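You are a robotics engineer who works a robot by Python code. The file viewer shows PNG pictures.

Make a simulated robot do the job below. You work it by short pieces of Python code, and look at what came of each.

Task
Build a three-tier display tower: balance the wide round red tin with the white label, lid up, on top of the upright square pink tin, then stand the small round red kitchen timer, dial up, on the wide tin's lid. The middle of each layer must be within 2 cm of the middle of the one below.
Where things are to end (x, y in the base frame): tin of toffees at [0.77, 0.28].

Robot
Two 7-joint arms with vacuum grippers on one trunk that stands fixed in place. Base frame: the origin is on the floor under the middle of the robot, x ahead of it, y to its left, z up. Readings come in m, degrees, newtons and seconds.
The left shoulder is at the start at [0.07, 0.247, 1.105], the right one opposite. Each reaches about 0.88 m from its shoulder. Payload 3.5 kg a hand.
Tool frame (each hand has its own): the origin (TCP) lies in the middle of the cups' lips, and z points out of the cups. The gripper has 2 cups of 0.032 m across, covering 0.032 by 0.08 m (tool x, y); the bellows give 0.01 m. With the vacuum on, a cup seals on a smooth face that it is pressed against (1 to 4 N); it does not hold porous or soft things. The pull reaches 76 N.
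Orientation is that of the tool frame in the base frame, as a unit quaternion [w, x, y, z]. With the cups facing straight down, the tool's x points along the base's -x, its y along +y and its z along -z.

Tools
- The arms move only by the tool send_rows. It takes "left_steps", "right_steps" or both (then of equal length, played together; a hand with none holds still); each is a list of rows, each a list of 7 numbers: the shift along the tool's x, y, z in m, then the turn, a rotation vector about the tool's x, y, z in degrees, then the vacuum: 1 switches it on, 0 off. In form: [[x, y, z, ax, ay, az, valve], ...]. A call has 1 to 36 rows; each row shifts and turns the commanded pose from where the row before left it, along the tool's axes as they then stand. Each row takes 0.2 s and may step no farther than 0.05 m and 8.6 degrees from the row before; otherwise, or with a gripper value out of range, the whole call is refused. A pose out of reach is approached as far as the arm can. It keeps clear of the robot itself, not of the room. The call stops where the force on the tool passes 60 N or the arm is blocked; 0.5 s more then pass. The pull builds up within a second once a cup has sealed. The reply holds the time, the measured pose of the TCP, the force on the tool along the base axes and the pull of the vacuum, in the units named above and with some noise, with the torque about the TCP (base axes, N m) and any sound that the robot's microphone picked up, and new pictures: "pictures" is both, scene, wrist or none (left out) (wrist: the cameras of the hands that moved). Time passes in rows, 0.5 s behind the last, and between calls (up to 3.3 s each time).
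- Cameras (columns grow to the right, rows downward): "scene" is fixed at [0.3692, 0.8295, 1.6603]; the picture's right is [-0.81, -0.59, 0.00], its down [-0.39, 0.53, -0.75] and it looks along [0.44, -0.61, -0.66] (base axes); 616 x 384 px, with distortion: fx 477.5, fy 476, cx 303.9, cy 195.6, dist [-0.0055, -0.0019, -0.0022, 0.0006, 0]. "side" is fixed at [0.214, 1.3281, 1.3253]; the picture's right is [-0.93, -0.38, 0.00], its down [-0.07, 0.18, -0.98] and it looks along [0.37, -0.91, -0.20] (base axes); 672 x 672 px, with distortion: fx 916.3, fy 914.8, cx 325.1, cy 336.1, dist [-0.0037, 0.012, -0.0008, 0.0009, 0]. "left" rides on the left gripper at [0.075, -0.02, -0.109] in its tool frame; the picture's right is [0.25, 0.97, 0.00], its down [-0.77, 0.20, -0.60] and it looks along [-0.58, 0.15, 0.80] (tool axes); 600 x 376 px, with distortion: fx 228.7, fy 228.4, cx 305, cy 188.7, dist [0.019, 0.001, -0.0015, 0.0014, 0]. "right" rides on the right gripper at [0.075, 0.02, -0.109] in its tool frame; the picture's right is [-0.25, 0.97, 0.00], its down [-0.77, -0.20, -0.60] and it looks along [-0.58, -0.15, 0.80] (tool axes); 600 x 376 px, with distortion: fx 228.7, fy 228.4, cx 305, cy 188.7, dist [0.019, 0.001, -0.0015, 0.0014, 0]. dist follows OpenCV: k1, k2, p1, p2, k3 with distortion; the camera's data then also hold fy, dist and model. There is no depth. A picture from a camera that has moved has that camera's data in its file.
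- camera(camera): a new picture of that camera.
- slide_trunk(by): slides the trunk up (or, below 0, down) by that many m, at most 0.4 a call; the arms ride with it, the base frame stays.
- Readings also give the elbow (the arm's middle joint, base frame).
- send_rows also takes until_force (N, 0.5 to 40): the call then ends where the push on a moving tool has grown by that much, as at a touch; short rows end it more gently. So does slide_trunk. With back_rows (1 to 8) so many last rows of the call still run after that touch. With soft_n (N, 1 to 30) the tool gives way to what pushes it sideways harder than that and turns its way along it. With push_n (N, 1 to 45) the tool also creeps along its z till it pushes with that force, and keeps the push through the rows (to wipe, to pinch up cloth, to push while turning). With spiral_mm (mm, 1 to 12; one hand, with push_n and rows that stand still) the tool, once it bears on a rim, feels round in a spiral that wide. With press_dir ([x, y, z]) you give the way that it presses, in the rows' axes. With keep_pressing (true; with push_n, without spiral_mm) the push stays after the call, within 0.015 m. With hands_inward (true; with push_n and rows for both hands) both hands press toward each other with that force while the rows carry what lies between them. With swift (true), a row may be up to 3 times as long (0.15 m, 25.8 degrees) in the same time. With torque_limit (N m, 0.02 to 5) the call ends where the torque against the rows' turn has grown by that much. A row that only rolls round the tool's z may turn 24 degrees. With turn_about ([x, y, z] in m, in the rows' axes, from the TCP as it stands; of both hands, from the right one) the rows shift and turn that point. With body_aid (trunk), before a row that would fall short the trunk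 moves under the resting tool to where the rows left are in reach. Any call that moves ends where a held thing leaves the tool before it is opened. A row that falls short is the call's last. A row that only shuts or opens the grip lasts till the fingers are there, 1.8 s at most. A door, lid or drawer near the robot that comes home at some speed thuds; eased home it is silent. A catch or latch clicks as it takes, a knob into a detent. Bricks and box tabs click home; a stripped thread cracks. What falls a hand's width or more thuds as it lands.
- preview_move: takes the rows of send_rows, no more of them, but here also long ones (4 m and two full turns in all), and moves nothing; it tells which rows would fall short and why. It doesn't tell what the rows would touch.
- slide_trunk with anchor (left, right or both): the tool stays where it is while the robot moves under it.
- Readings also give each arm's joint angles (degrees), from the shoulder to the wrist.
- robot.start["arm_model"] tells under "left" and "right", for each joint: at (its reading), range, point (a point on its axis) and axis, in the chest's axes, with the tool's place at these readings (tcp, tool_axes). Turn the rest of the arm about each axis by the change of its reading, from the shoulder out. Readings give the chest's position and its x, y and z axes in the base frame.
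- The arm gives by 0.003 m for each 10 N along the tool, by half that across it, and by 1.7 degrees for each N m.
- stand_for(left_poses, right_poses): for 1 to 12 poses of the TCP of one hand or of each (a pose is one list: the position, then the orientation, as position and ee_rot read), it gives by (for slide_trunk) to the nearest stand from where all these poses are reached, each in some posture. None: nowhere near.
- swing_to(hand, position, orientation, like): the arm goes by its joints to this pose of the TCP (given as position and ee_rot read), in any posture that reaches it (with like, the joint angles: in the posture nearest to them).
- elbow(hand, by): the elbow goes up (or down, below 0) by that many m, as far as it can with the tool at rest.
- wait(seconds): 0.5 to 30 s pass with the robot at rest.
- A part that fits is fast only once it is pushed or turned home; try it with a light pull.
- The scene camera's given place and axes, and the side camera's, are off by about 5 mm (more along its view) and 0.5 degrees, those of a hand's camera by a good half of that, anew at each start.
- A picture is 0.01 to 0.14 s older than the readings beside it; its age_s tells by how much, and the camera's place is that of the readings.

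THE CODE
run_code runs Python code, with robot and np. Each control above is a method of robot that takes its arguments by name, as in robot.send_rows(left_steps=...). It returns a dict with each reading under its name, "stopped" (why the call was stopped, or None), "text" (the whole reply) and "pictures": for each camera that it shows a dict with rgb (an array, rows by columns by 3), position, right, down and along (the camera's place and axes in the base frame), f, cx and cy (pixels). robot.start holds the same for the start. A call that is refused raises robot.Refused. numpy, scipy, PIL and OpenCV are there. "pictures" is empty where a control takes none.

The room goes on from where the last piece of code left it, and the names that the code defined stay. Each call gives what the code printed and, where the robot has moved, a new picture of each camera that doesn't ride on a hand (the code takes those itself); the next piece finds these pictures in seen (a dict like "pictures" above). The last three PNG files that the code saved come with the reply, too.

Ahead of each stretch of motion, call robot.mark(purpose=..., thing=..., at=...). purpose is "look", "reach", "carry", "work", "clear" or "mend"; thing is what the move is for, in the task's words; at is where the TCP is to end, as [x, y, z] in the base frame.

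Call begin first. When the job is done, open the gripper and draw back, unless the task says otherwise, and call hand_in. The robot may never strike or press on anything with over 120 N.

Request:
begin()

```text
The code runs in /workdir/runs/start0.
time: 0.0
left_position: [0.4487, 0.416, 1.2783]
left_ee_rot: [0.0, 0.0, 1.0, 0.0]
left_force: [-0.6, 0.8, 0.4]
left_moment: [-0.03, 0.01, 0.0]
left_pull: 0.0
left_joint angles: [169.6, 4.4, -33.8, 81.0, -47.5, -87.0, 13.5]
left_elbow: [0.1616, 0.2918, 1.451]
right_position: [0.4848, -0.0968, 1.3039]
right_ee_rot: [0.0, 0.0, 1.0, 0.0]
right_force: [-0.1, -0.2, 0.0]
right_moment: [-0.01, 0.03, 0.03]
right_pull: 0.0
right_joint angles: [166.0, -10.3, 21.6, 69.1, 45.3, -95.8, -21.7]
right_elbow: [0.1852, -0.17, 1.4386]
trunk travel left (down, up): [-0.601, 0.239]
chest position: [-0.0009, 0.0002, 1.1049]
chest axes: [[1.0, -0.0002, -0.0001], [0.0002, 1.0, -0.0001], [0.0001, 0.0001, 1.0]]
at 0 s; pictures: scene, side
```

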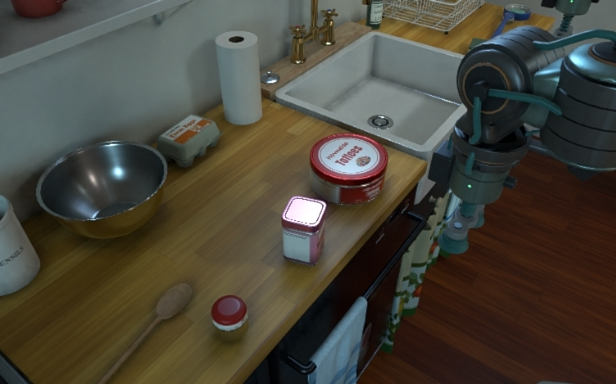

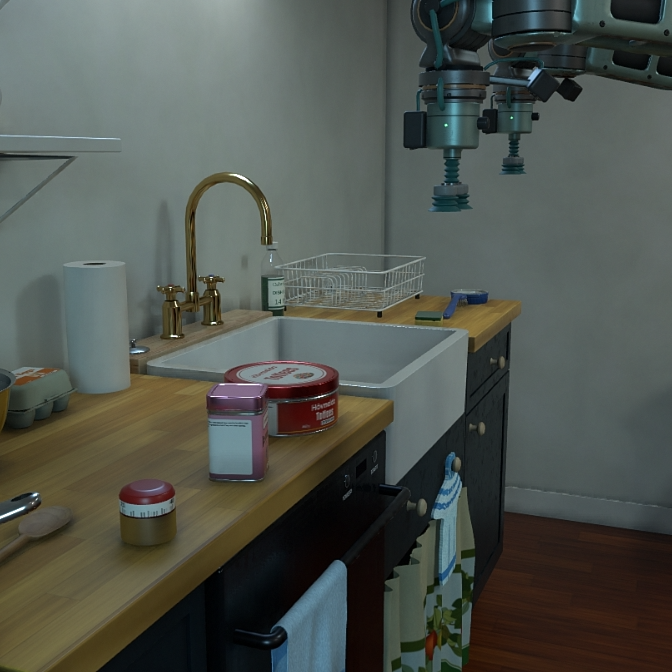

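```python
import cv2, json
from PIL import Image
print(robot.start.keys())
print(robot.start['text'])
P={}
for c in ['scene','side','left','right']:
    r=robot.camera(camera=c)
    P[c]=r['pictures'][c]
    print(c,{k:v for k,v in P[c].items() if k!='rgb'})
def crop(p,box,s,name):
    im=Image.fromarray(p['rgb']).crop(box); im=im.resize((im.width*s,im.height*s),Image.BICUBIC); im.save(name)
crop(P['scene'],(190,120,410,360),5,'a.png')
crop(P['side'],(100,340,360,560),5,'b.png')
crop(P['left'],(0,0,600,376),2,'c.png')
print(robot.start['arm_model'])
```

```text
dict_keys(['stopped', 'text', 'time', 'left_position', 'left_ee_rot', 'left_force', 'left_moment', 'left_pull', 'left_joint angles', 'left_elbow', 'right_position', 'right_ee_rot', 'right_force', 'right_moment', 'right_pull', 'right_joint angles', 'right_elbow', 'trunk travel left (down, up)', 'chest position', 'chest axes', 'pictures', 'arm_model'])
time: 0.0
left_position: [0.4487, 0.416, 1.2783]
left_ee_rot: [0.0, 0.0, 1.0, 0.0]
left_force: [-0.6, 0.8, 0.4]
left_moment: [-0.03, 0.01, 0.0]
left_pull: 0.0
left_joint angles: [169.6, 4.4, -33.8, 81.0, -47.5, -87.0, 13.5]
left_elbow: [0.1616, 0.2918, 1.451]
right_position: [0.4848, -0.0968, 1.3039]
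right_ee_rot: [0.0, 0.0, 1.0, 0.0]
right_force: [-0.1, -0.2, 0.0]
right_moment: [-0.01, 0.03, 0.03]
right_pull: 0.0
right_joint angles: [166.0, -10.3, 21.6, 69.1, 45.3, -95.8, -21.7]
right_elbow: [0.1852, -0.17, 1.4386]
trunk travel left (down, up): [-0.601, 0.239]
chest position: [-0.0009, 0.0002, 1.1049]
chest axes: [[1.0, -0.0002, -0.0001], [0.0002, 1.0, -0.0001], [0.0001, 0.0001, 1.0]]
scene {'position': array([0.3692, 0.8295, 1.6603]), 'right': array([-0.8088, -0.5881,  0.    ]), 'down': array([-0.3881,  0.5338, -0.7513]), 'along': array([ 0.4418, -0.6077, -0.66  ]), 'f': 477.5, 'cx': 303.9, 'cy': 195.6, 'fy': 476.0, 'dist': array([-0.0055, -0.0019, -0.0022,  0.0006,  0.    ]), 'model': 'radial', 'age_s': 0.075}
side {'position': array([0.214 , 1.3281, 1.3253]), 'right': array([-0.9259, -0.3778,  0.    ]), 'down': array([-0.0737,  0.1806, -0.9808]), 'along': array([ 0.3705, -0.9081, -0.195 ]), 'f': 916.3, 'cx': 325.1, 'cy': 336.1, 'fy': 914.8, 'dist': array([-0.0037,  0.012 , -0.0008,  0.0009,  0.    ]), 'model': 'radial', 'age_s': 0.076}
left {'position': array([0.3751, 0.3969, 1.3863]), 'right': array([-2.538e-01,  9.673e-01,  1.000e-04]), 'down': array([0.771 , 0.2022, 0.6039]), 'along': array([ 0.5841,  0.1533, -0.797 ]), 'f': 228.7, 'cx': 305.0, 'cy': 188.7, 'fy': 228.4, 'dist': array([ 0.019 ,  0.001 , -0.0015,  0.0014,  0.    ]), 'model': 'radial', 'age_s': 0.093}
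right {'position': array([ 0.4106, -0.0761,  1.416 ]), 'right': array([ 0.2539,  0.9672, -0.001 ]), 'down': array([ 0.7711, -0.2018,  0.6039]), 'along': array([ 0.584 , -0.1541, -0.797 ]), 'f': 228.7, 'cx': 305.0, 'cy': 188.7, 'fy': 228.4, 'dist': array([ 0.019 ,  0.001 , -0.0015,  0.0014,  0.    ]), 'model': 'radial', 'age_s': 0.073}
{'left': {'at': [169.6, 4.36, -33.83, 80.96, -47.54, -87.01, 13.47], 'range': [[-66.0, 170.0], [-23.0, 147.0], [-147.0, 147.0], [2.0, 144.0], [-84.0, 84.0], [-115.0, 115.0], [-172.0, 172.0]], 'point': [[0.0699, 0.1741, 0.0001], [0.0699, 0.2466, 0.0001], [0.0892, 0.2547, 0.1052], [0.1593, 0.291, 0.3445], [0.3728, 0.434, 0.3666], [0.4482, 0.4159, 0.3625], [0.4483, 0.4159, 0.3075]], 'axis': [[0.0, -1.0, -0.0001], [-0.9836, 0.0, 0.1805], [-0.1799, -0.0759, -0.9807], [-0.559, 0.8282, 0.0385], [0.0506, -0.0123, 0.9986], [-0.2331, -0.9725, -0.0001], [-0.0001, -0.0001, 1.0]], 'slides': [False, False, False, False, False, False, False], 'tcp': [0.4483, 0.416, 0.1725], 'tool_axes': [[-1.0, 0.0001, -0.0001], [0.0001, 1.0, 0.0001], [0.0001, 0.0001, -1.0]]}, 'right': {'at': [165.99, -10.25, 21.63, 69.1, 45.35, -95.77, -21.69], 'range': [[-66.0, 170.0], [-23.0, 147.0], [-147.0, 147.0], [2.0, 144.0], [-84.0, 84.0], [-115.0, 115.0], [-172.0, 172.0]], 'point': [[0.0699, -0.1743, 0.0001], [0.0699, -0.2468, 0.0001], [0.0954, -0.2278, 0.1024], [0.1825, -0.172, 0.3322], [0.4133, -0.0679, 0.3813], [0.4851, -0.0964, 0.3891], [0.4851, -0.0964, 0.3341]], 'axis': [[0.0, -1.0, -0.0001], [0.9703, 0.0, -0.242], [0.2382, 0.1778, 0.9548], [-0.3978, 0.9147, -0.0712], [0.0935, -0.0367, -0.9949], [-0.3697, -0.9291, -0.0005], [0.0001, 0.0005, -1.0]], 'slides': [False, False, False, False, False, False, False], 'tcp': [0.4851, -0.0963, 0.1991], 'tool_axes': [[-1.0, 0.0002, -0.0001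], [0.0002, 1.0, 0.0005], [0.0001, 0.0005, -1.0]]}}
at 0 s; pictures: a.png, b.png, c.png
```

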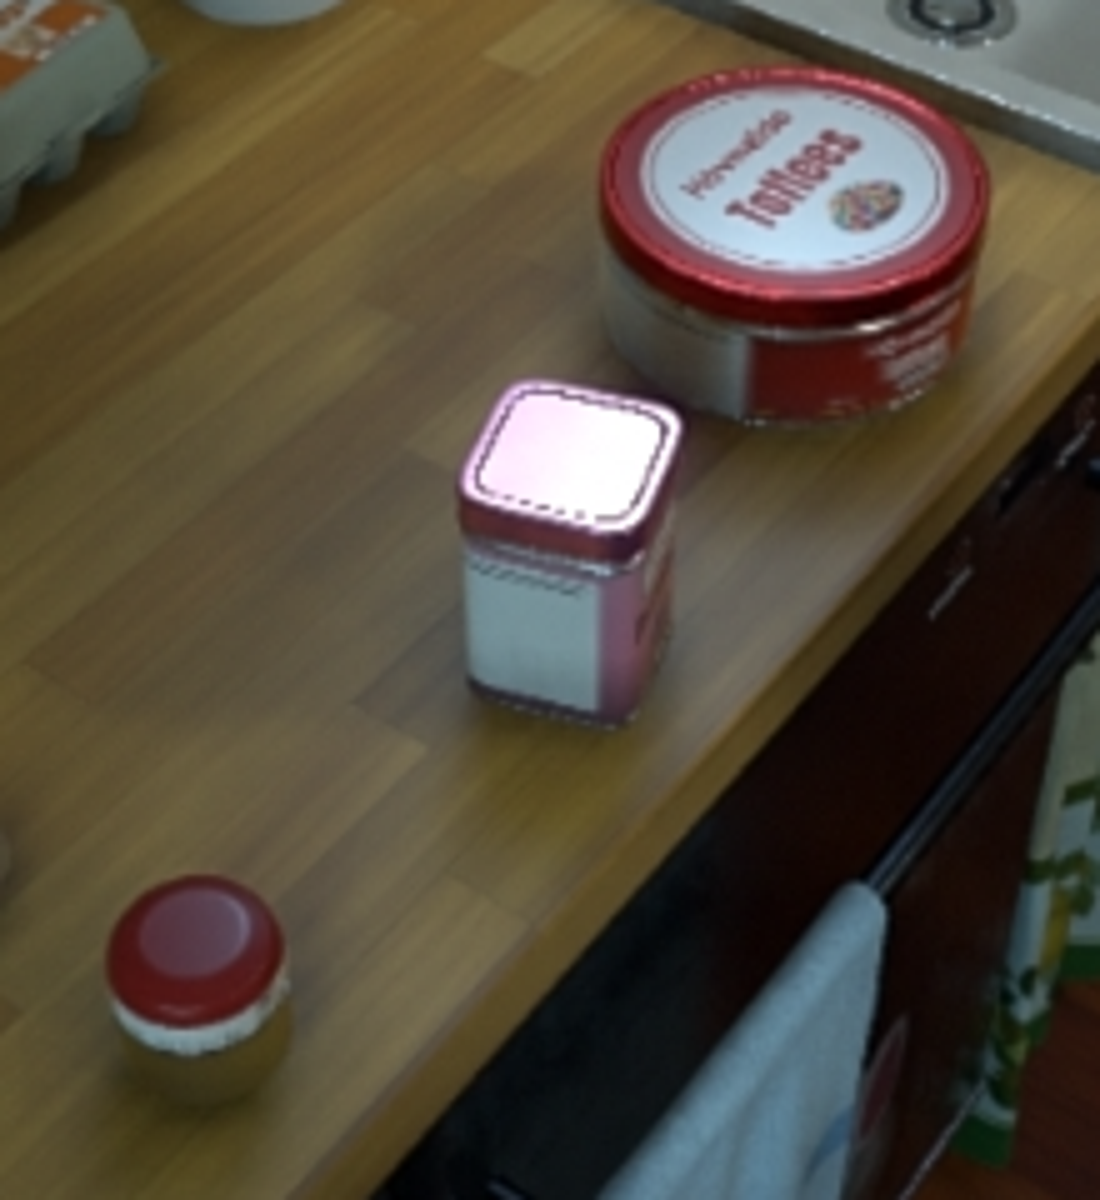

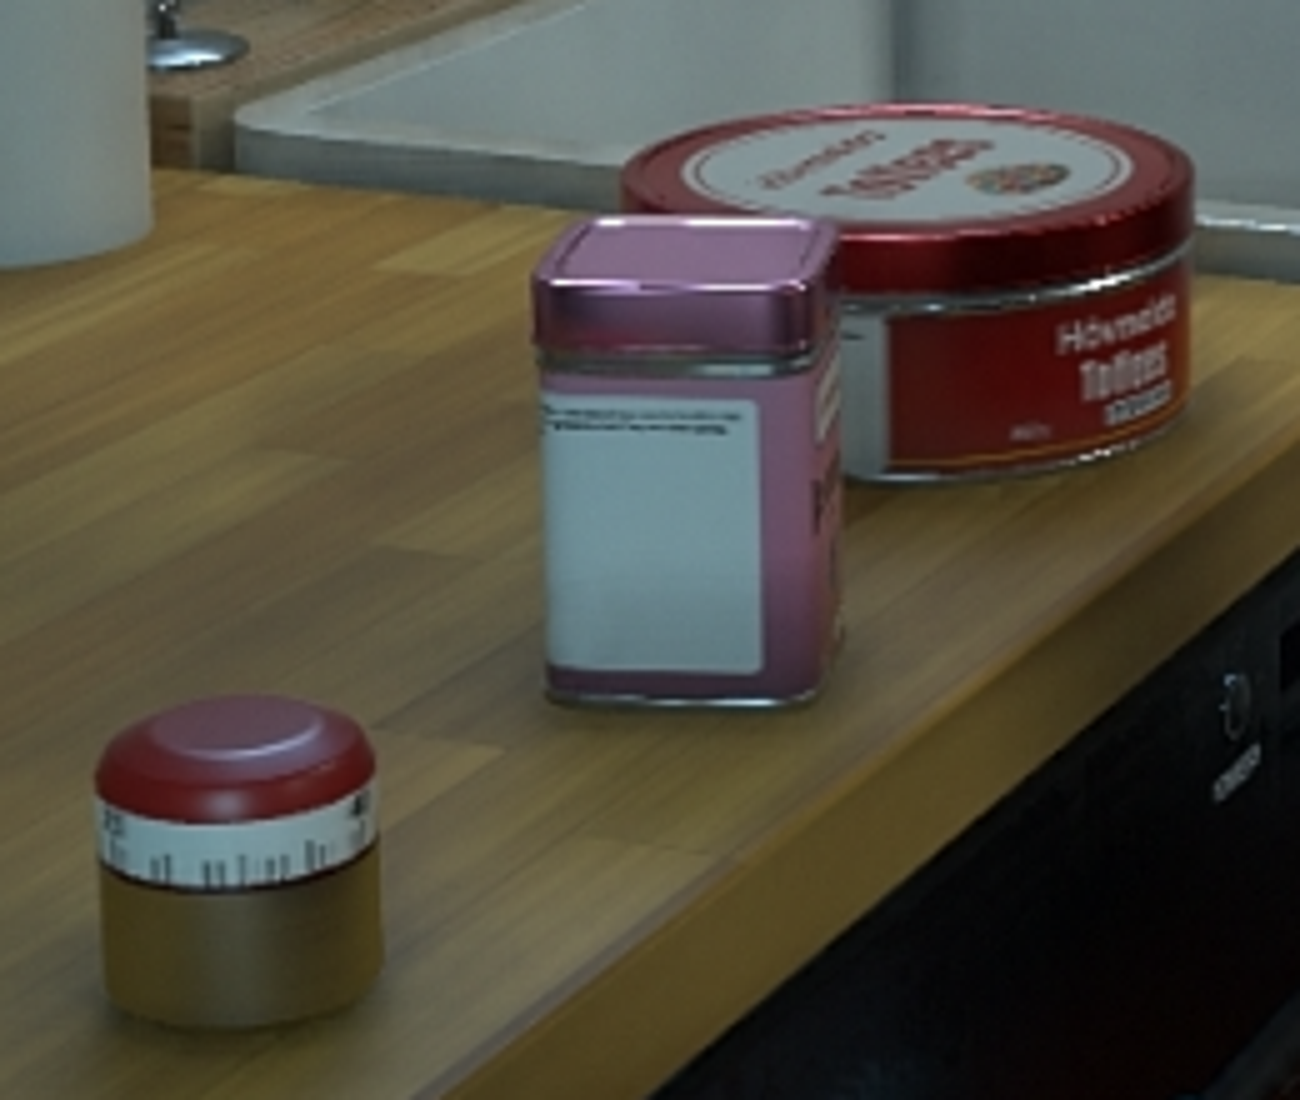

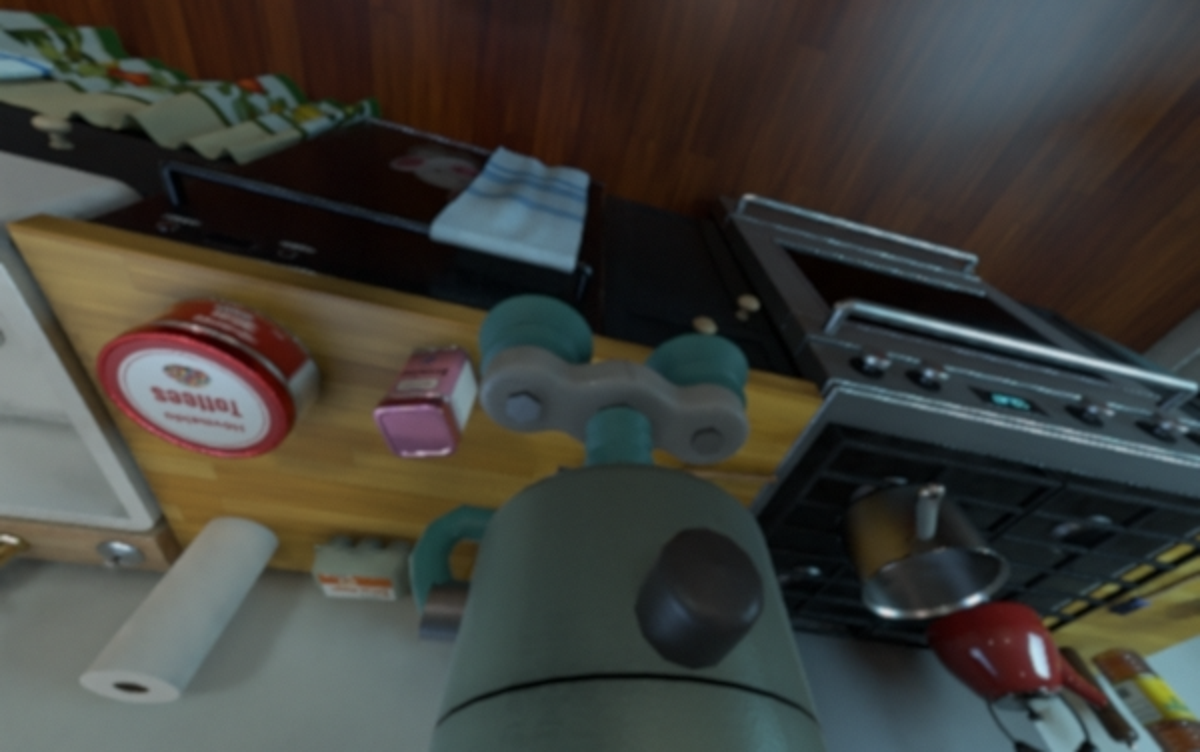

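```python
from scipy.spatial.transform import Rotation as Rot
from scipy.optimize import least_squares
def KD(p): return np.array([[p['f'],0,p['cx']],[0,p.get('fy',p['f']),p['cy']],[0,0,1.]]), np.array(p['dist'],float)
def RM(p):
    R=np.array([p['right'],p['down'],p['along']],float); u,s,vt=np.linalg.svd(R); return u@vt
def proj(p,X):
    X=np.atleast_2d(np.array(X,float)); K,D=KD(p)
    c=(X-p['position'])@RM(p).T
    uv,_=cv2.projectPoints(c,np.zeros(3),np.zeros(3),K,D); return uv.reshape(-1,2)
def ray(p,uv):
    K,D=KD(p); n=cv2.undistortPoints(np.array(uv,float).reshape(-1,1,2),K,D).reshape(-1,2)
    d=np.c_[n,np.ones(len(n))]@RM(p); return d/np.linalg.norm(d,axis=1)[:,None]
def onz(p,uv,z):
    d=ray(p,uv); return p['position']+d*((z-p['position'][2])/d[:,2])[:,None]
def tri(obs):
    A=np.zeros((3,3));b=np.zeros(3)
    for p,uv in obs:
        d=ray(p,uv)[0]; M=np.eye(3)-np.outer(d,d); A+=M;b+=M@p['position']
    X=np.linalg.solve(A,b)
    return X,[np.round(proj(p,X)[0]-np.array(uv),1) for p,uv in obs]
def A(x,y): return (190+(x+.5)/5-.5,120+(y+.5)/5-.5)
def B(x,y): return (100+(x+.5)/5-.5,340+(y+.5)/5-.5)
def C(x,y): return ((x+.5)/2-.5,(y+.5)/2-.5)
sc,sd,lf=P['scene'],P['side'],P['left']
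print('toffee',tri([(sc,A(794,178)),(sd,B(908,165))]),tri([(sc,A(794,178)),(sd,B(908,165)),(lf,C(194,401))]))
print('pink',tri([(sc,A(572,456)),(sd,B(686,250))]),tri([(sc,A(572,456)),(sd,B(686,250)),(lf,C(416,431))]))
print('timer',tri([(sc,A(195,933)),(sd,B(236,727))]))
print('pink base corner',tri([(sc,A(625,724)),(sd,B(812,707))]))
crop(P['right'],(0,0,600,376),2,'c.png')
```

```text
toffee (array([0.82525597, 0.01990824, 0.97832466]), [array([0.3, 0.1]), array([-0.4, -0.1])]) (array([0.82454251, 0.0226756 , 0.98008753]), [array([-0. ,  0.1]), array([-0.8, -0.7]), array([-0.1, -0.7])])
pink (array([0.77284548, 0.27291804, 1.01605261]), [array([0.3, 0.1]), array([-0.5, -0.1])]) (array([0.77061817, 0.27732854, 1.01841319]), [array([-0.1,  0.9]), array([-0.6, -0.9]), array([-0.6, -0.1])])
timer (array([0.76867121, 0.50220022, 0.96141277]), [array([0.9, 0.3]), array([-1.4, -0.3])])
pink base corner (array([0.73057446, 0.2906225 , 0.89926297]), [array([1.2, 0.3]), array([-1.9, -0.3])])
at 0 s; pictures: c.png
```

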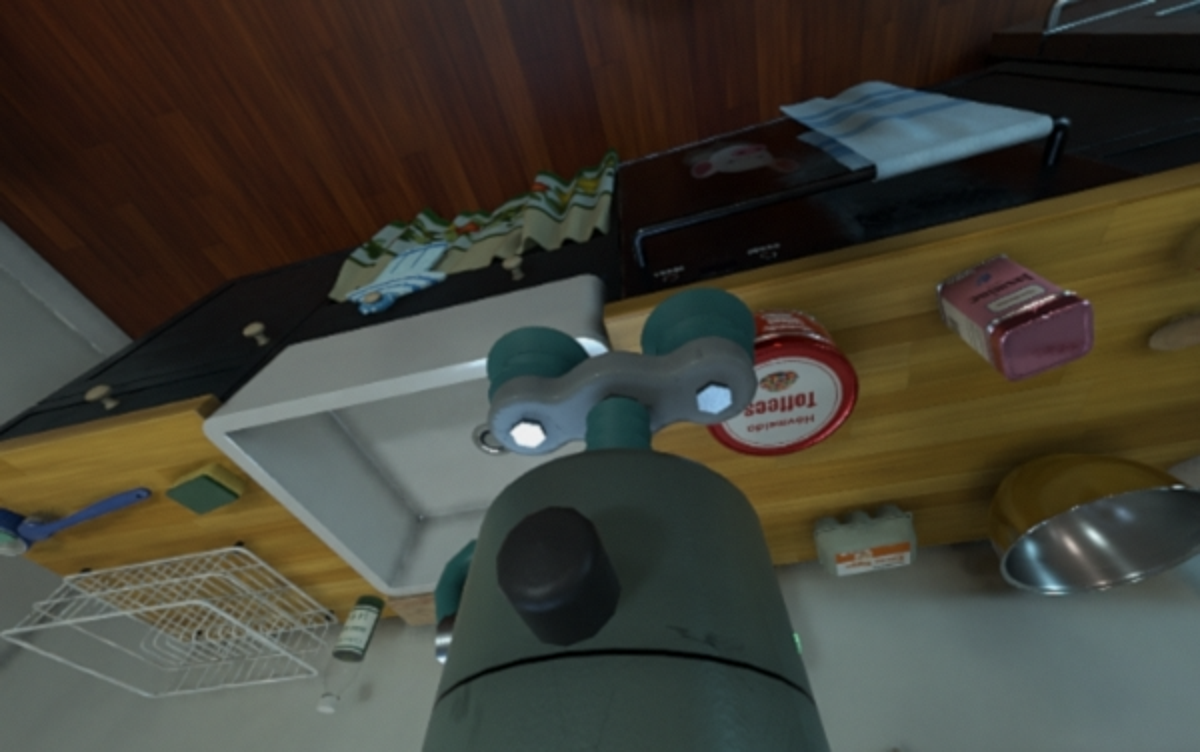

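```python
def avg(c,n=6):
    ps=[robot.camera(camera=c)['pictures'][c] for i in range(n)]
    p=dict(ps[0]); p['rgb']=np.mean([q['rgb'].astype(float) for q in ps],0).round().astype(np.uint8)
    for k in ['position','right','down','along']: p[k]=np.mean([q[k] for q in ps],0)
    return p
P0={c:avg(c) for c in ['scene','side','left','right']}
crop(P0['left'],(35,135,250,245),6,'a.png')
crop(P0['right'],(345,115,560,240),6,'b.png')
crop(P0['scene'],(270,125,400,275),8,'c.png')
```

```text
at 0 s; pictures: a.png, b.png, c.png
```

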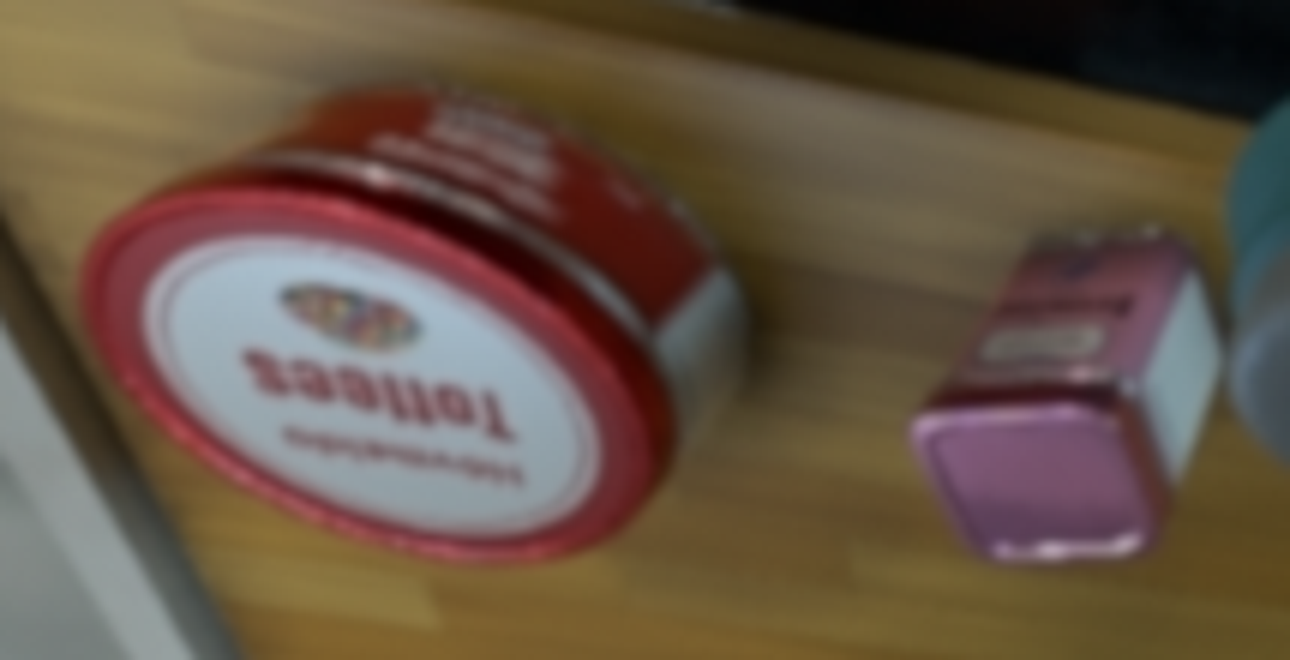

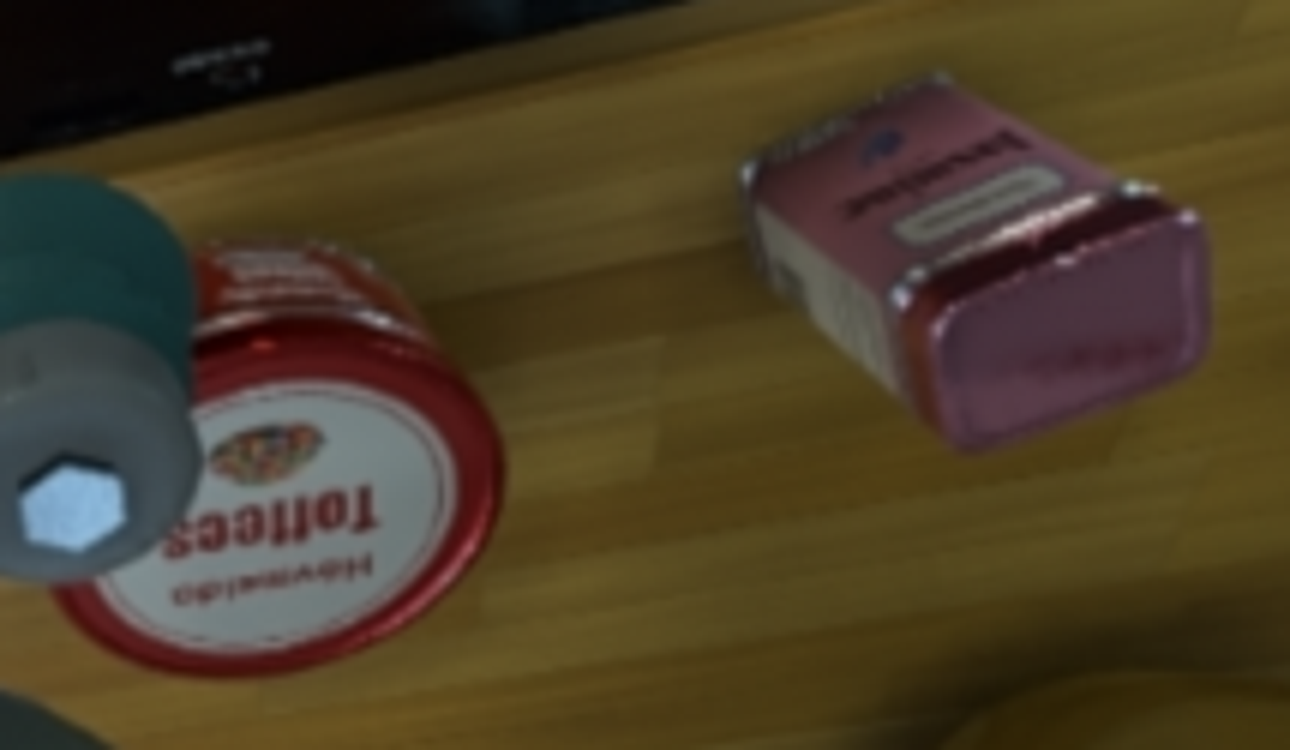

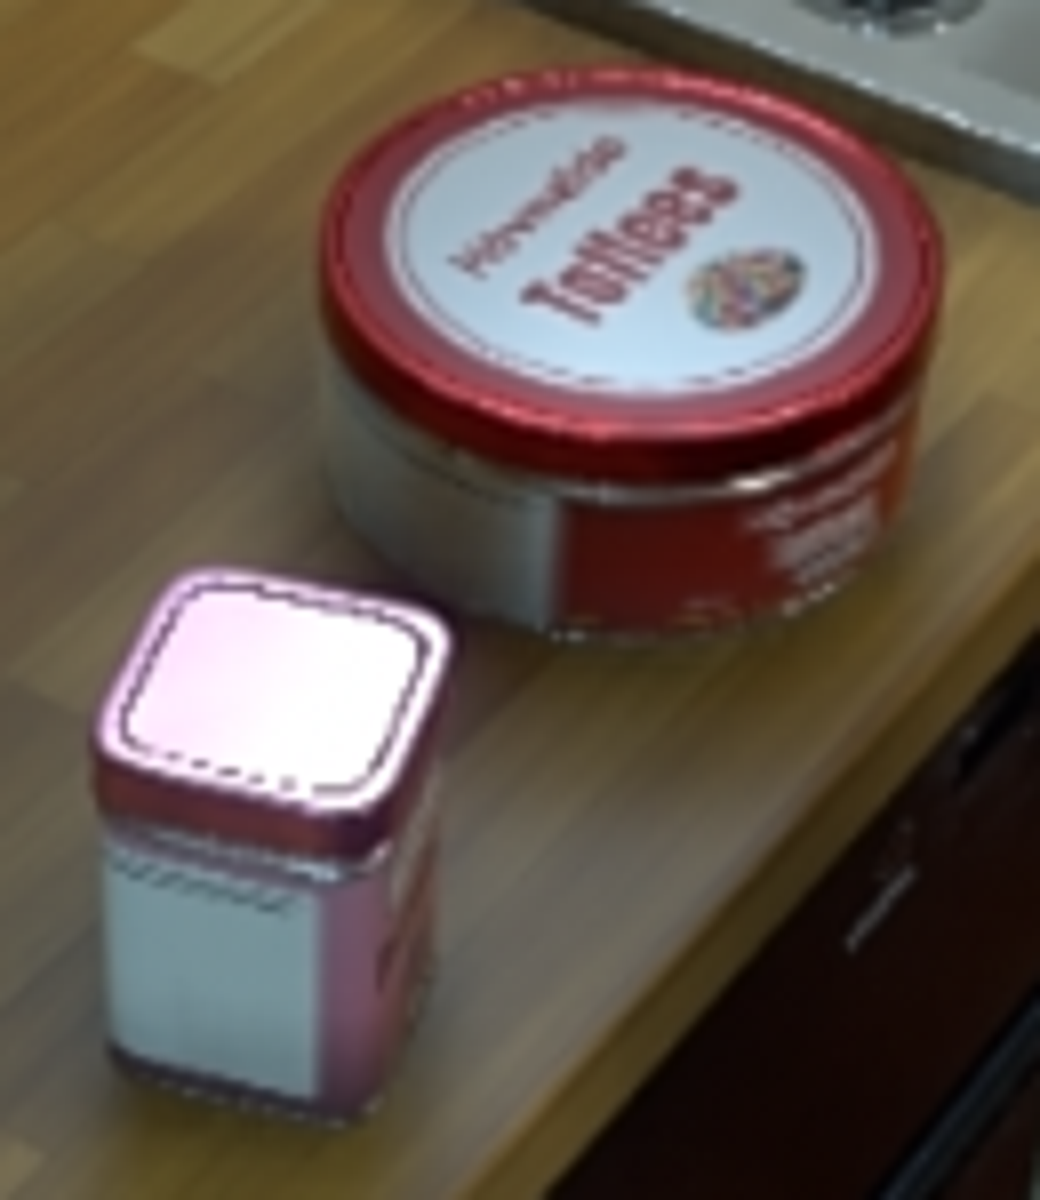

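```python
def U(x0,y0,s): return lambda pts: (np.array(pts,float)+.5)/s-.5+np.array([x0,y0])
uL,uR,uS,uD=U(35,135,6),U(345,115,6),U(270,125,8),U(100,340,5)
sc,sd,lf,rt=[P0[c] for c in ['scene','side','left','right']]
print('candy',tri([(sc,uS((746,288))),(sd,uD((1019,179))),(lf,uL((351,317))),(rt,uR((267,454)))]))
print('pink',tri([(sc,uS((276,687))),(sd,uD((686,250))),(lf,uL((1032,487))),(rt,uR((1075,331)))]))
lab={'scene':uS([(384,240),(420,160),(500,115),(620,97),(750,121),(840,185),(877,260),(840,336),(750,384),(640,396),(520,373),(425,313)]),
 'side':uD([(683,172),(750,133),(910,112),(1070,128),(1134,163),(1070,203),(910,223),(750,208)]),
 'left':uL([(142,310),(175,255),(265,233),(400,258),(520,320),(590,400),(601,455),(560,515),(470,538),(340,510),(220,438),(160,365)]),
 'right':uR([(200,400),(300,379),(400,402),(458,485),(430,565),(340,630),(230,651),(140,633),(100,590)])}
def circ(xy):
    M=np.c_[2*xy,np.ones(len(xy))]; s=np.linalg.lstsq(M,(xy**2).sum(1),rcond=None)[0]
    r=np.sqrt(s[2]+s[0]**2+s[1]**2); return np.round([s[0],s[1],r,np.std(np.linalg.norm(xy-s[:2],axis=1))],4)
for z in [0.975,0.98,0.985]:
    print(z,{c:circ(onz(P0[c],lab[c],z)[:,:2]) for c in lab})
print('lid r',np.linalg.norm(np.diff(onz(sc,uS([(320,245),(944,270)]),.977),axis=0))/2, np.linalg.norm(np.diff(onz(sd,uD([(622,180),(1194,170)]),.977),axis=0))/2)
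print('pink top',onz(sc,uS([(180,556),(470,605),(375,830),(80,757)]),1.018))
print('timer',circ(onz(sc,np.array([A(*q) for q in [(138,935),(155,903),(196,890),(237,904),(252,933),(236,964),(195,979),(153,966)]]),.962)[:,:2]))
print('timer',circ(onz(sd,uD([(151,733),(180,707),(238,695),(300,703),(325,723),(298,748),(238,759),(178,753)]),.962)[:,:2]))
crop(sd,(105,465,195,555),10,'a.png')
crop(sc,(200,285,260,350),14,'b.png')
crop(sd,(390,60,590,230),6,'c.png')
```

```text
candy (array([0.78166188, 0.03019127, 0.9842781 ]), [array([-0.4,  1.3]), array([-0.5, -2.7]), array([ 0.5, -0.6]), array([-0.8,  0.1])])
pink (array([0.76766576, 0.27969703, 1.02142335]), [array([0.4, 1.4]), array([ 0.5, -2.4]), array([ 1.3, -0.4]), array([-1.6,  1.3])])
0.975 {'scene': array([0.8299, 0.0137, 0.0746, 0.0012]), 'side': array([0.8297, 0.0073, 0.0747, 0.0018]), 'left': array([0.8333, 0.0214, 0.0767, 0.0015]), 'right': array([0.8294, 0.0333, 0.0756, 0.001 ])}
0.98 {'scene': array([0.8265, 0.0197, 0.074 , 0.0012]), 'side': array([0.8209, 0.0261, 0.0736, 0.0017]), 'left': array([0.8277, 0.026 , 0.0757, 0.0015]), 'right': array([0.8247, 0.0321, 0.0747, 0.001 ])}
0.985 {'scene': array([0.8232, 0.0256, 0.0735, 0.0012]), 'side': array([0.8121, 0.045 , 0.0726, 0.0017]), 'left': array([0.8221, 0.0306, 0.0748, 0.0015]), 'right': array([0.8199, 0.0309, 0.0738, 0.001 ])}
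lid r 0.09294563119640216 0.09197439907616212
pink top [[0.82157467 0.24848769 1.018     ]
 [0.75110048 0.22054678 1.018     ]
 [0.72470963 0.30022675 1.018     ]
 [0.79646987 0.3217097  1.018     ]]
timer [7.698e-01 5.033e-01 1.950e-02 7.000e-04]
timer [7.653e-01 5.035e-01 1.980e-02 7.000e-04]
at 0 s; pictures: a.png, b.png, c.png
```

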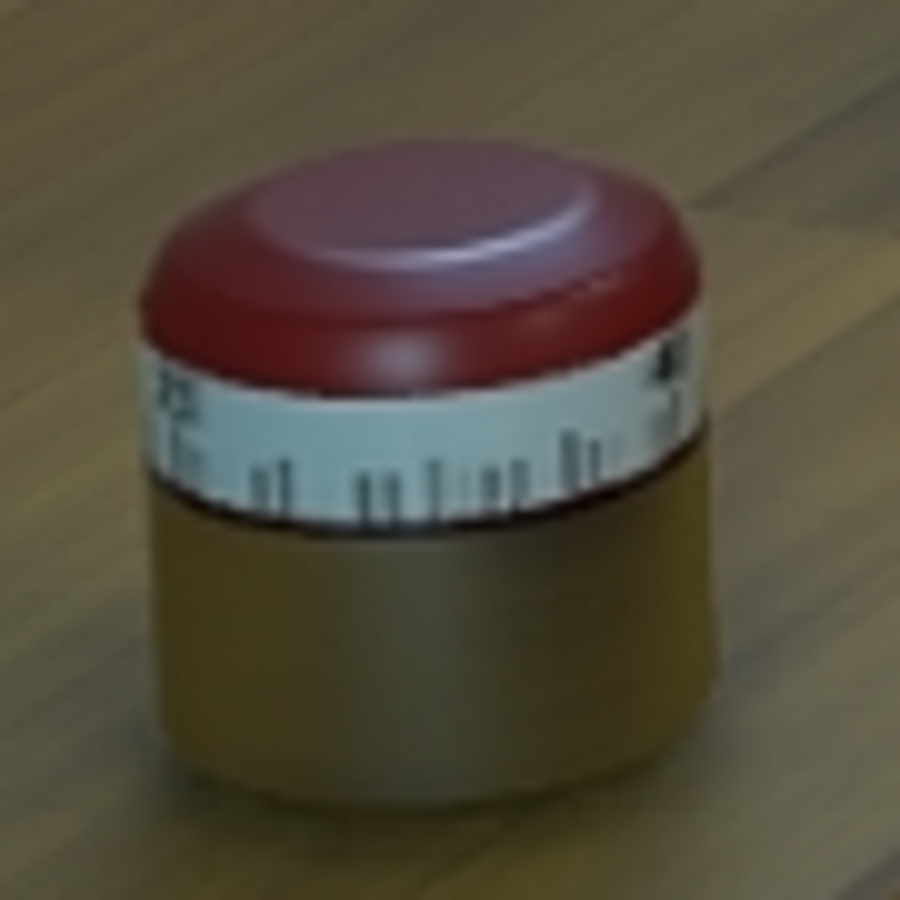

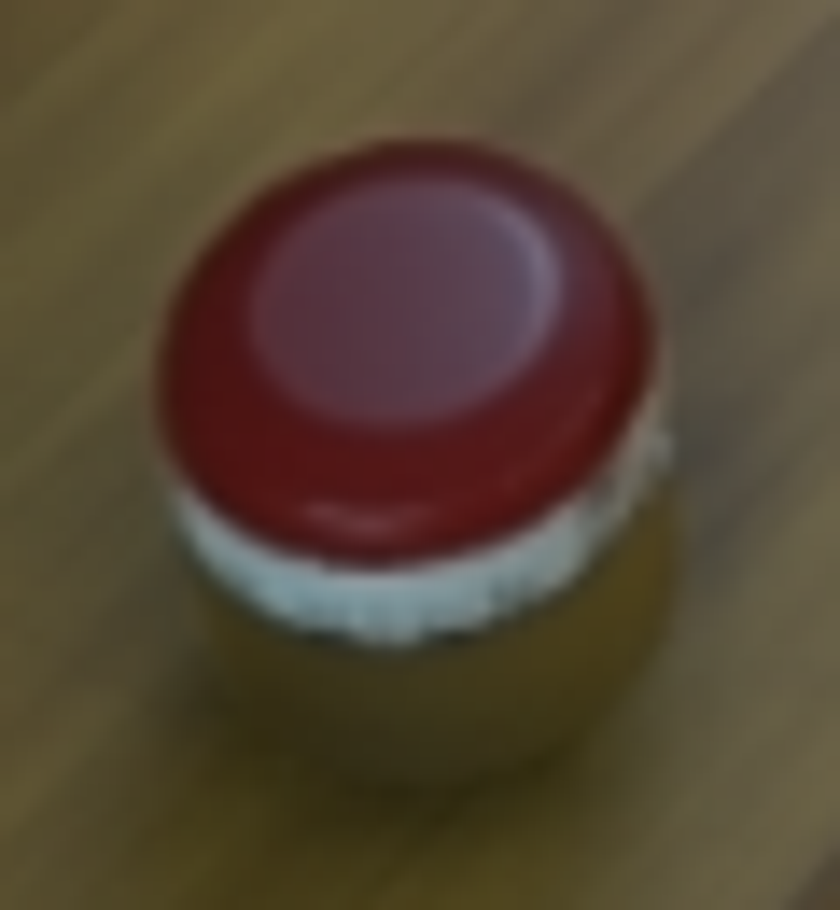

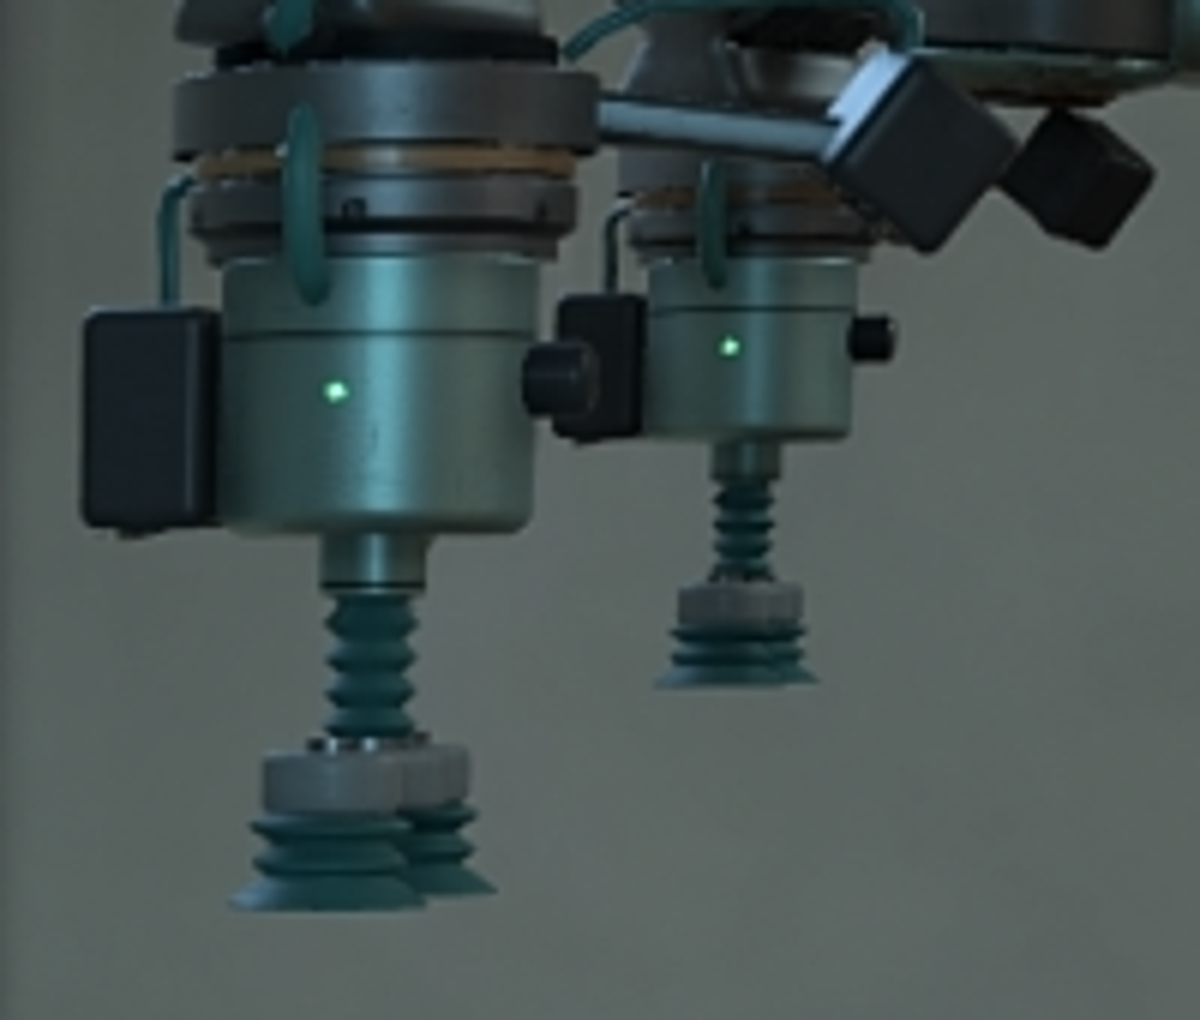

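```python
dn=[0,0,1,0]
for nm,p in [('tof',[.824,.028,.982]),('place',[.769,.279,1.10]),('timer',[.767,.505,.963]),('timer2',[.744,.497,.963]),('top',[.745,.279,1.165])]:
    for h in ['left','right']:
        try:
            r=robot.stand_for(**{h+'_poses':[p+dn]}); print(nm,h,r['text'])
        except robot.Refused as e: print(nm,h,'REF',e)
p0=np.array(robot.start['left_position'])
for p in [[.824,.028,.982],[.769,.279,1.10],[.767,.505,.963]]:
    d=np.array(p)-p0
    print(robot.preview_move(left_steps=[[-d[0],d[1],-d[2],0,0,0,0]])['text'])
```

```text
tof left by: None
tof right by: None
place left by: None
place right by: None
timer left by: None
timer right by: None
timer2 left by: None
timer2 right by: None
top left by: None
top right by: None
left hand would fall short: row 1 (row 1: the arm is stretched; short by 0.138 m and 0.0 degrees; no clear posture reaches the last pose from here; with body_aid the robot looks for a place from which the rows are in reach)
left hand would fall short: row 1 (row 1: the arm would meet the robot's body; short by 0.052 m and 0.0 degrees; no clear posture reaches the last pose from here; it does with the tool turned by [0.0, -30.0, 0.0] degrees about the base axes; with body_aid the robot looks for a place from which the rows are in reach)
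left hand would fall short: row 1 (row 1: the arm is stretched; short by 0.078 m and 0.0 degrees; no clear posture reaches the last pose from here; with body_aid the robot looks for a place from which the rows are in reach)
at 0 s; pictures: scene, side
```

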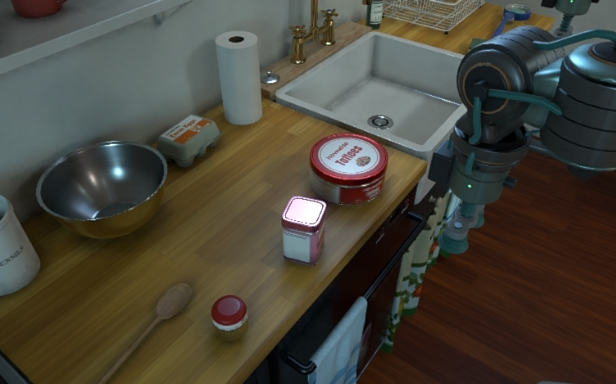

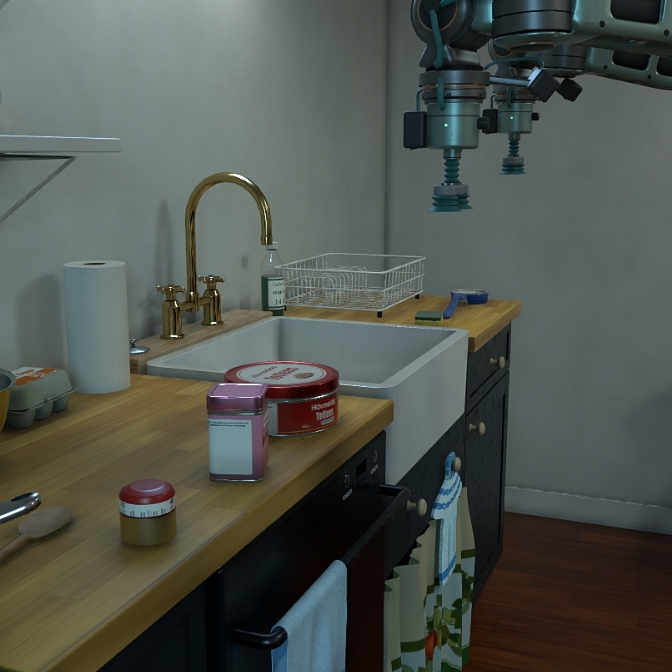

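```python
Rdn=Rot.from_quat([0,1,0,0])
def q_of(R): x,y,z,w=R.as_quat(); return [w,x,y,z]
def R_of(q): return Rot.from_quat([q[1],q[2],q[3],q[0]])
def ori(az,tilt,roll=0):
    # tool leans outward (z toward heading az) by tilt; roll about its own z
    return Rot.from_euler('z',az,degrees=True)*Rot.from_euler('y',-tilt,degrees=True)*Rdn*Rot.from_euler('z',roll,degrees=True)
def row(pa,Ra,pb,Rb,v):
    return [float(x) for x in Ra.inv().apply(np.array(pb)-np.array(pa))]+[float(x) for x in (Ra.inv()*Rb).as_rotvec(degrees=True)]+[v]
SH={'left':np.array([.069,.2468]),'right':np.array([.069,-.2466])}
tof=np.array([.824,.028,.982]); pink=np.array([.769,.279,1.02]); tim=np.array([.767,.505,.963])
for h in ['left','right']:
    d=tof[:2]-SH[h]; az=np.degrees(np.arctan2(d[1],d[0])); u=np.r_[d/np.linalg.norm(d),0]
    p=tof-0.06*u; print(h,az,np.linalg.norm(d),p)
    for t in [8,10,12,14,16,18,20,24]:
        R=ori(az,t)
        print(t,robot.stand_for(**{h+'_poses':[list(p)+q_of(R)]})['text'],'|',robot.preview_move(**{h+'_steps':[row(robot.start[h+'_position'],Rdn,p,R,0)]})['text'][:230])
print('edge',onz(sc,[(428,163),(330,273),(245,370)],.902), onz(sd,[(392,401),(200,546),(80,640)],.902))
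```

```text
left -16.161658257239917 0.7860651626932719 [0.76637119 0.04470091 0.982     ]
8 by: None | left hand would fall short: row 1 (row 1: the arm is stretched; short by 0.011 m and 0.0 degrees; no clear posture reaches the last pose from here; it does with the tool turned by [14.0, -26.0, 3.0] degrees about the base axes; wi
10 by: None | every row is in reach
12 by: None | every row is in reach
14 by: None | every row is in reach
16 by: None | every row is in reach
18 by: None | every row is in reach
20 by: None | every row is in reach
24 by: 0.0 | every row is in reach
right 19.986762376980188 0.8033866814927914 [0.7676137  0.00749182 0.982     ]
8 by: None | right hand would fall short: row 1 (row 1: the arm is stretched; short by 0.047 m and 2.0 degrees; no clear posture reaches the last pose from here; it does with the tool turned by [10.0, -28.0, 0.0] degrees about the base axes; w
10 by: None | right hand would fall short: row 1 (row 1: the arm is stretched; short by 0.035 m and 2.0 degrees; no clear posture reaches the last pose from here; it does with the tool turned by [10.0, -28.0, 0.0] degrees about the base axes; w
12 by: None | right hand would fall short: row 1 (row 1: the arm is stretched; short by 0.022 m and 1.0 degrees; no clear posture reaches the last pose from here; it does with the tool turned by [10.0, -28.0, 0.0] degrees about the base axes; w
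14 by: None | right hand would fall short: row 1 (row 1: the arm is stretched; short by 0.01 m and 0.0 degrees; no clear posture reaches the last pose from here; it does with the tool turned by [27.0, -13.0, 5.0] degrees about the base axes; wi
16 by: None | every row is in reach
18 by: None | every row is in reach
20 by: None | every row is in reach
24 by: None | every row is in reach
edge [[ 0.69087752 -0.16334871  0.902     ]
 [ 0.69333879  0.29353536  0.902     ]
 [ 0.69254476  0.55523985  0.902     ]] [[ 0.69021704 -0.14817574  0.902     ]
 [ 0.69758198  0.50731868  0.902     ]
 [ 0.69633557  0.72185168  0.902     ]]
at 0 s; pictures: scene, side
```

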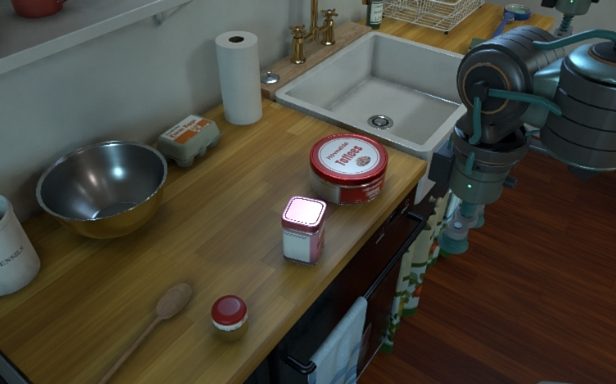

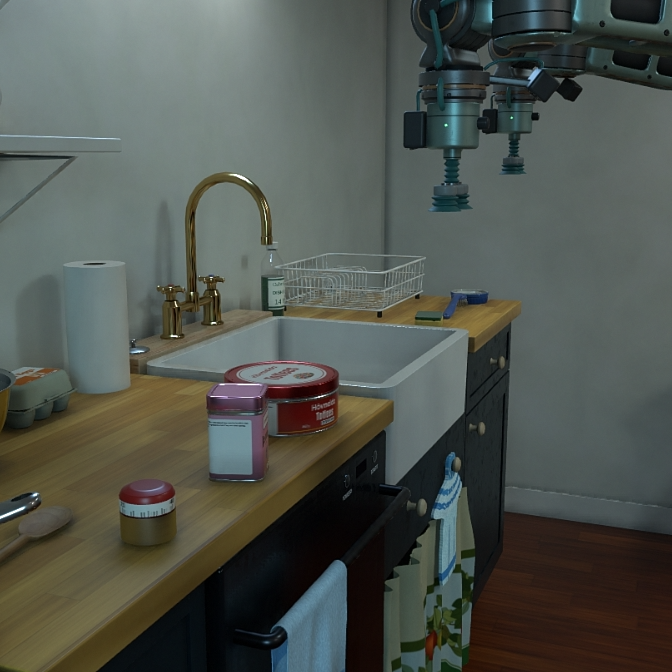

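```python
AM=robot.start['arm_model']
def fk(h,q,chest):
    m=AM[h]; R=Rot.identity(); t=np.zeros(3)
    for i in range(7):
        a=np.array(m['axis'][i]);a/=np.linalg.norm(a); p=np.array(m['point'][i])
        r=Rot.from_rotvec(a*(q[i]-m['at'][i]),degrees=True)
        t=t+R.apply(p-r.apply(p)); R=R*r
    return R.apply(m['tcp'])+t+np.array(chest), R*Rot.from_matrix(np.array(m['tool_axes']).T)
def ik(h,p,R,chest,q0=[110,0,0,30,0,-80,0]):
    lo,hi=np.array(AM[h]['range']).T
    def f(q):
        a,b=fk(h,q,chest); return np.r_[(a-p)*1000,(b*R.inv()).as_rotvec(degrees=True)*10,0.003*(q-np.array(q0))]
    s=least_squares(f,q0,bounds=(lo,hi)); return np.round(s.x,1),np.round(np.linalg.norm(s.fun[:3]),1)
ch=np.array(robot.start['chest position'])
d=tof[:2]-SH['left']; azT=np.degrees(np.arctan2(d[1],d[0])); uT=np.r_[d/np.linalg.norm(d),0]
for t in [10,11,12,13,14,16]:
    print('tof',t,ik('left',tof-.06*uT,ori(azT,t),ch),ik('left',tof-.06*uT,ori(azT,t),ch+[0,0,.06]))
d=tim[:2]-SH['left']; azM=np.degrees(np.arctan2(d[1],d[0])); print(azM)
for t in [6,8,9,10,12]:
  for roll in [90,-90]:
    R=ori(azM,t,roll); s=np.sign(R.apply([0,1,0])[0]); p=tim-R.apply([0,s*.024,0])
    print('tim',t,roll,s,ik('left',p,R,ch),ik('left',p,R,ch+[0,0,.06]))
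for dz in [0,.06,.12,.2]:
    R=ori(2.6,0,90);print('timplace',dz,ik('left',np.array([.745,.278,1.165]),R,ch+[0,0,dz]),'tofplace',ik('left',np.array([.709,.277,1.12]),ori(2.6,0),ch+[0,0,dz]))
print('lid rim',circ(onz(sc,uS([(351,240),(400,150),(500,100),(620,84),(780,112),(880,185),(913,265),(870,350),(760,406),(640,419),(500,393),(395,325)]),.982)[:,:2]),circ(onz(sc,lab['scene'],.982)[:,:2]))
```

```text
tof 10 (array([100.7, -15.9,   3. ,  10.3,   0. , -79.9,  -0. ]), np.float64(2.0)) (array([ 98.1, -16. ,   2.1,  15.4,  -0.6, -72.4,   0.5]), np.float64(0.0))
tof 11 (array([103.8, -15.7,   3.6,  16.6,  -0.8, -75.7,   0.7]), np.float64(0.0)) (array([101.6, -15.8,   2.9,  22.5,  -0.9, -67.6,   0.8]), np.float64(0.0))
tof 12 (array([107. , -15.4,   4.3,  23.1,  -1.1, -71.3,   1. ]), np.float64(0.0)) (array([103.7, -15.7,   3.4,  26.8,  -0.9, -64.4,   0.8]), np.float64(0.0))
tof 13 (array([109.1, -15.3,   4.7,  27.3,  -1.3, -68.1,   1.1]), np.float64(0.0)) (array([105.3, -15.6,   3.8,  30.2,  -1. , -61.6,   0.8]), np.float64(0.0))
tof 14 (array([110.7, -15.2,   5.1,  30.6,  -1.3, -65.3,   1.2]), np.float64(0.0)) (array([106.7, -15.5,   4.1,  33.1,  -1. , -59. ,   0.9]), np.float64(0.0))
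tof 16 (array([113.3, -15. ,   5.6,  36. ,  -1.4, -60.4,   1.2]), np.float64(0.0)) (array([109. , -15.4,   4.6,  37.9,  -1. , -54.3,   0.8]), np.float64(0.0))
20.300141511511182
tim 6 90 1.0 (array([ 99.2,  20.1,  -3.2,  10.3,  -0. , -82.1, -90. ]), np.float64(7.2)) (array([ 93.9,  20.3,  -1.4,  10.3,  -0. , -77.2, -90. ]), np.float64(6.1))
tim 6 -90 -1.0 (array([ 99.2,  20.1,  -3.2,  10.3,   0. , -82.1,  90. ]), np.float64(7.4)) (array([ 93.9,  20.3,  -1.4,  10.3,   0. , -77.2,  90. ]), np.float64(6.3))
tim 8 90 1.0 (array([ 99.1,  20.1,  -3.1,  10.3,  -0. , -80.2, -90. ]), np.float64(1.3)) (array([ 93.8,  20.3,  -1.3,  10.3,  -0.1, -75.2, -89.9]), np.float64(0.3))
tim 8 -90 -1.0 (array([ 99.1,  20.1,  -3.1,  10.3,   0. , -80.2,  90. ]), np.float64(1.5)) (array([ 93.8,  20.3,  -1.3,  10.3,   0.1, -75.2,  89.9]), np.float64(0.5))
tim 9 90 1.0 (array([100.1,  21.2,  -6.1,  12.2, -12.8, -77.9, -78.7]), np.float64(0.0)) (array([ 95.1,  21.5,  -6.5,  12.8, -16. , -72.3, -75.6]), np.float64(0.0))
tim 9 -90 -1.0 (array([ 99.8,  18.9,  -0.9,  12. ,  12.2, -78. ,  79.2]), np.float64(0.0)) (array([ 94.9,  19. ,   2.9,  12.6,  15.6, -72.5,  76. ]), np.float64(0.0))
tim 10 90 1.0 (array([101. ,  21.7,  -9. ,  13.8, -21.4, -75.5, -71. ]), np.float64(0.0)) (array([ 95.9,  21.8,  -9.8,  14.2, -23.3, -69.7, -69. ]), np.float64(0.0))
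tim 10 -90 -1.0 (array([100.6,  18.2,   1.5,  13.5,  21.1, -75.6,  71.2]), np.float64(0.0)) (array([ 95.6,  18.6,   5.7,  13.8,  23.1, -69.9,  69.2]), np.float64(0.0))
tim 12 90 1.0 (array([102.1,  22. , -14.4,  15.8, -32.4, -70.6, -61.1]), np.float64(0.0)) (array([ 96.9,  21.9, -16.1,  16. , -33.5, -64.4, -59.5]), np.float64(0.0))
tim 12 -90 -1.0 (array([101.6,  17.7,   6.1,  15.5,  32.3, -70.8,  61.2]), np.float64(0.0)) (array([ 96.5,  18.4,  11.2,  15.4,  33.5, -64.8,  59.5]), np.float64(0.0))
timplace 0 (array([ 115.3,    2.4,   -1.1,   10.3,    0. , -104.2,  -90.1]), np.float64(25.1)) tofplace (array([126.4,   2.2,  -1.6,  38.6,   0.2, -87.8,  -0.3]), np.float64(0.0))
timplace 0.06 (array([ 110.7,    2.5,   -0.9,   10.3,   -0. , -100.1,  -90. ]), np.float64(8.2)) tofplace (array([125.9,   2.2,  -1.5,  47.8,   0.3, -78. ,  -0.3]), np.float64(0.0))
timplace 0.12 (array([107.8,   4.9,  -0.3,  14.5, -20.4, -93.5, -71.7]), np.float64(0.0)) tofplace (array([123.1,   2.3,  -1.4,  52.9,   0.2, -70.2,  -0.3]), np.float64(0.0))
timplace 0.2 (array([103.8,   5.6,  -5.7,  19.6, -36. , -82.8, -58.5]), np.float64(0.0)) tofplace (array([ 1.172e+02,  2.400e+00, -1.200e+00,  5.540e+01,  1.000e-01,
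       -6.180e+01, -2.000e-01]), np.float64(0.0))
lid rim [8.239e-01 2.280e-02 8.340e-02 7.000e-04] [0.8252 0.0221 0.0738 0.0012]
at 0 s; pictures: none, as the robot has not moved
```

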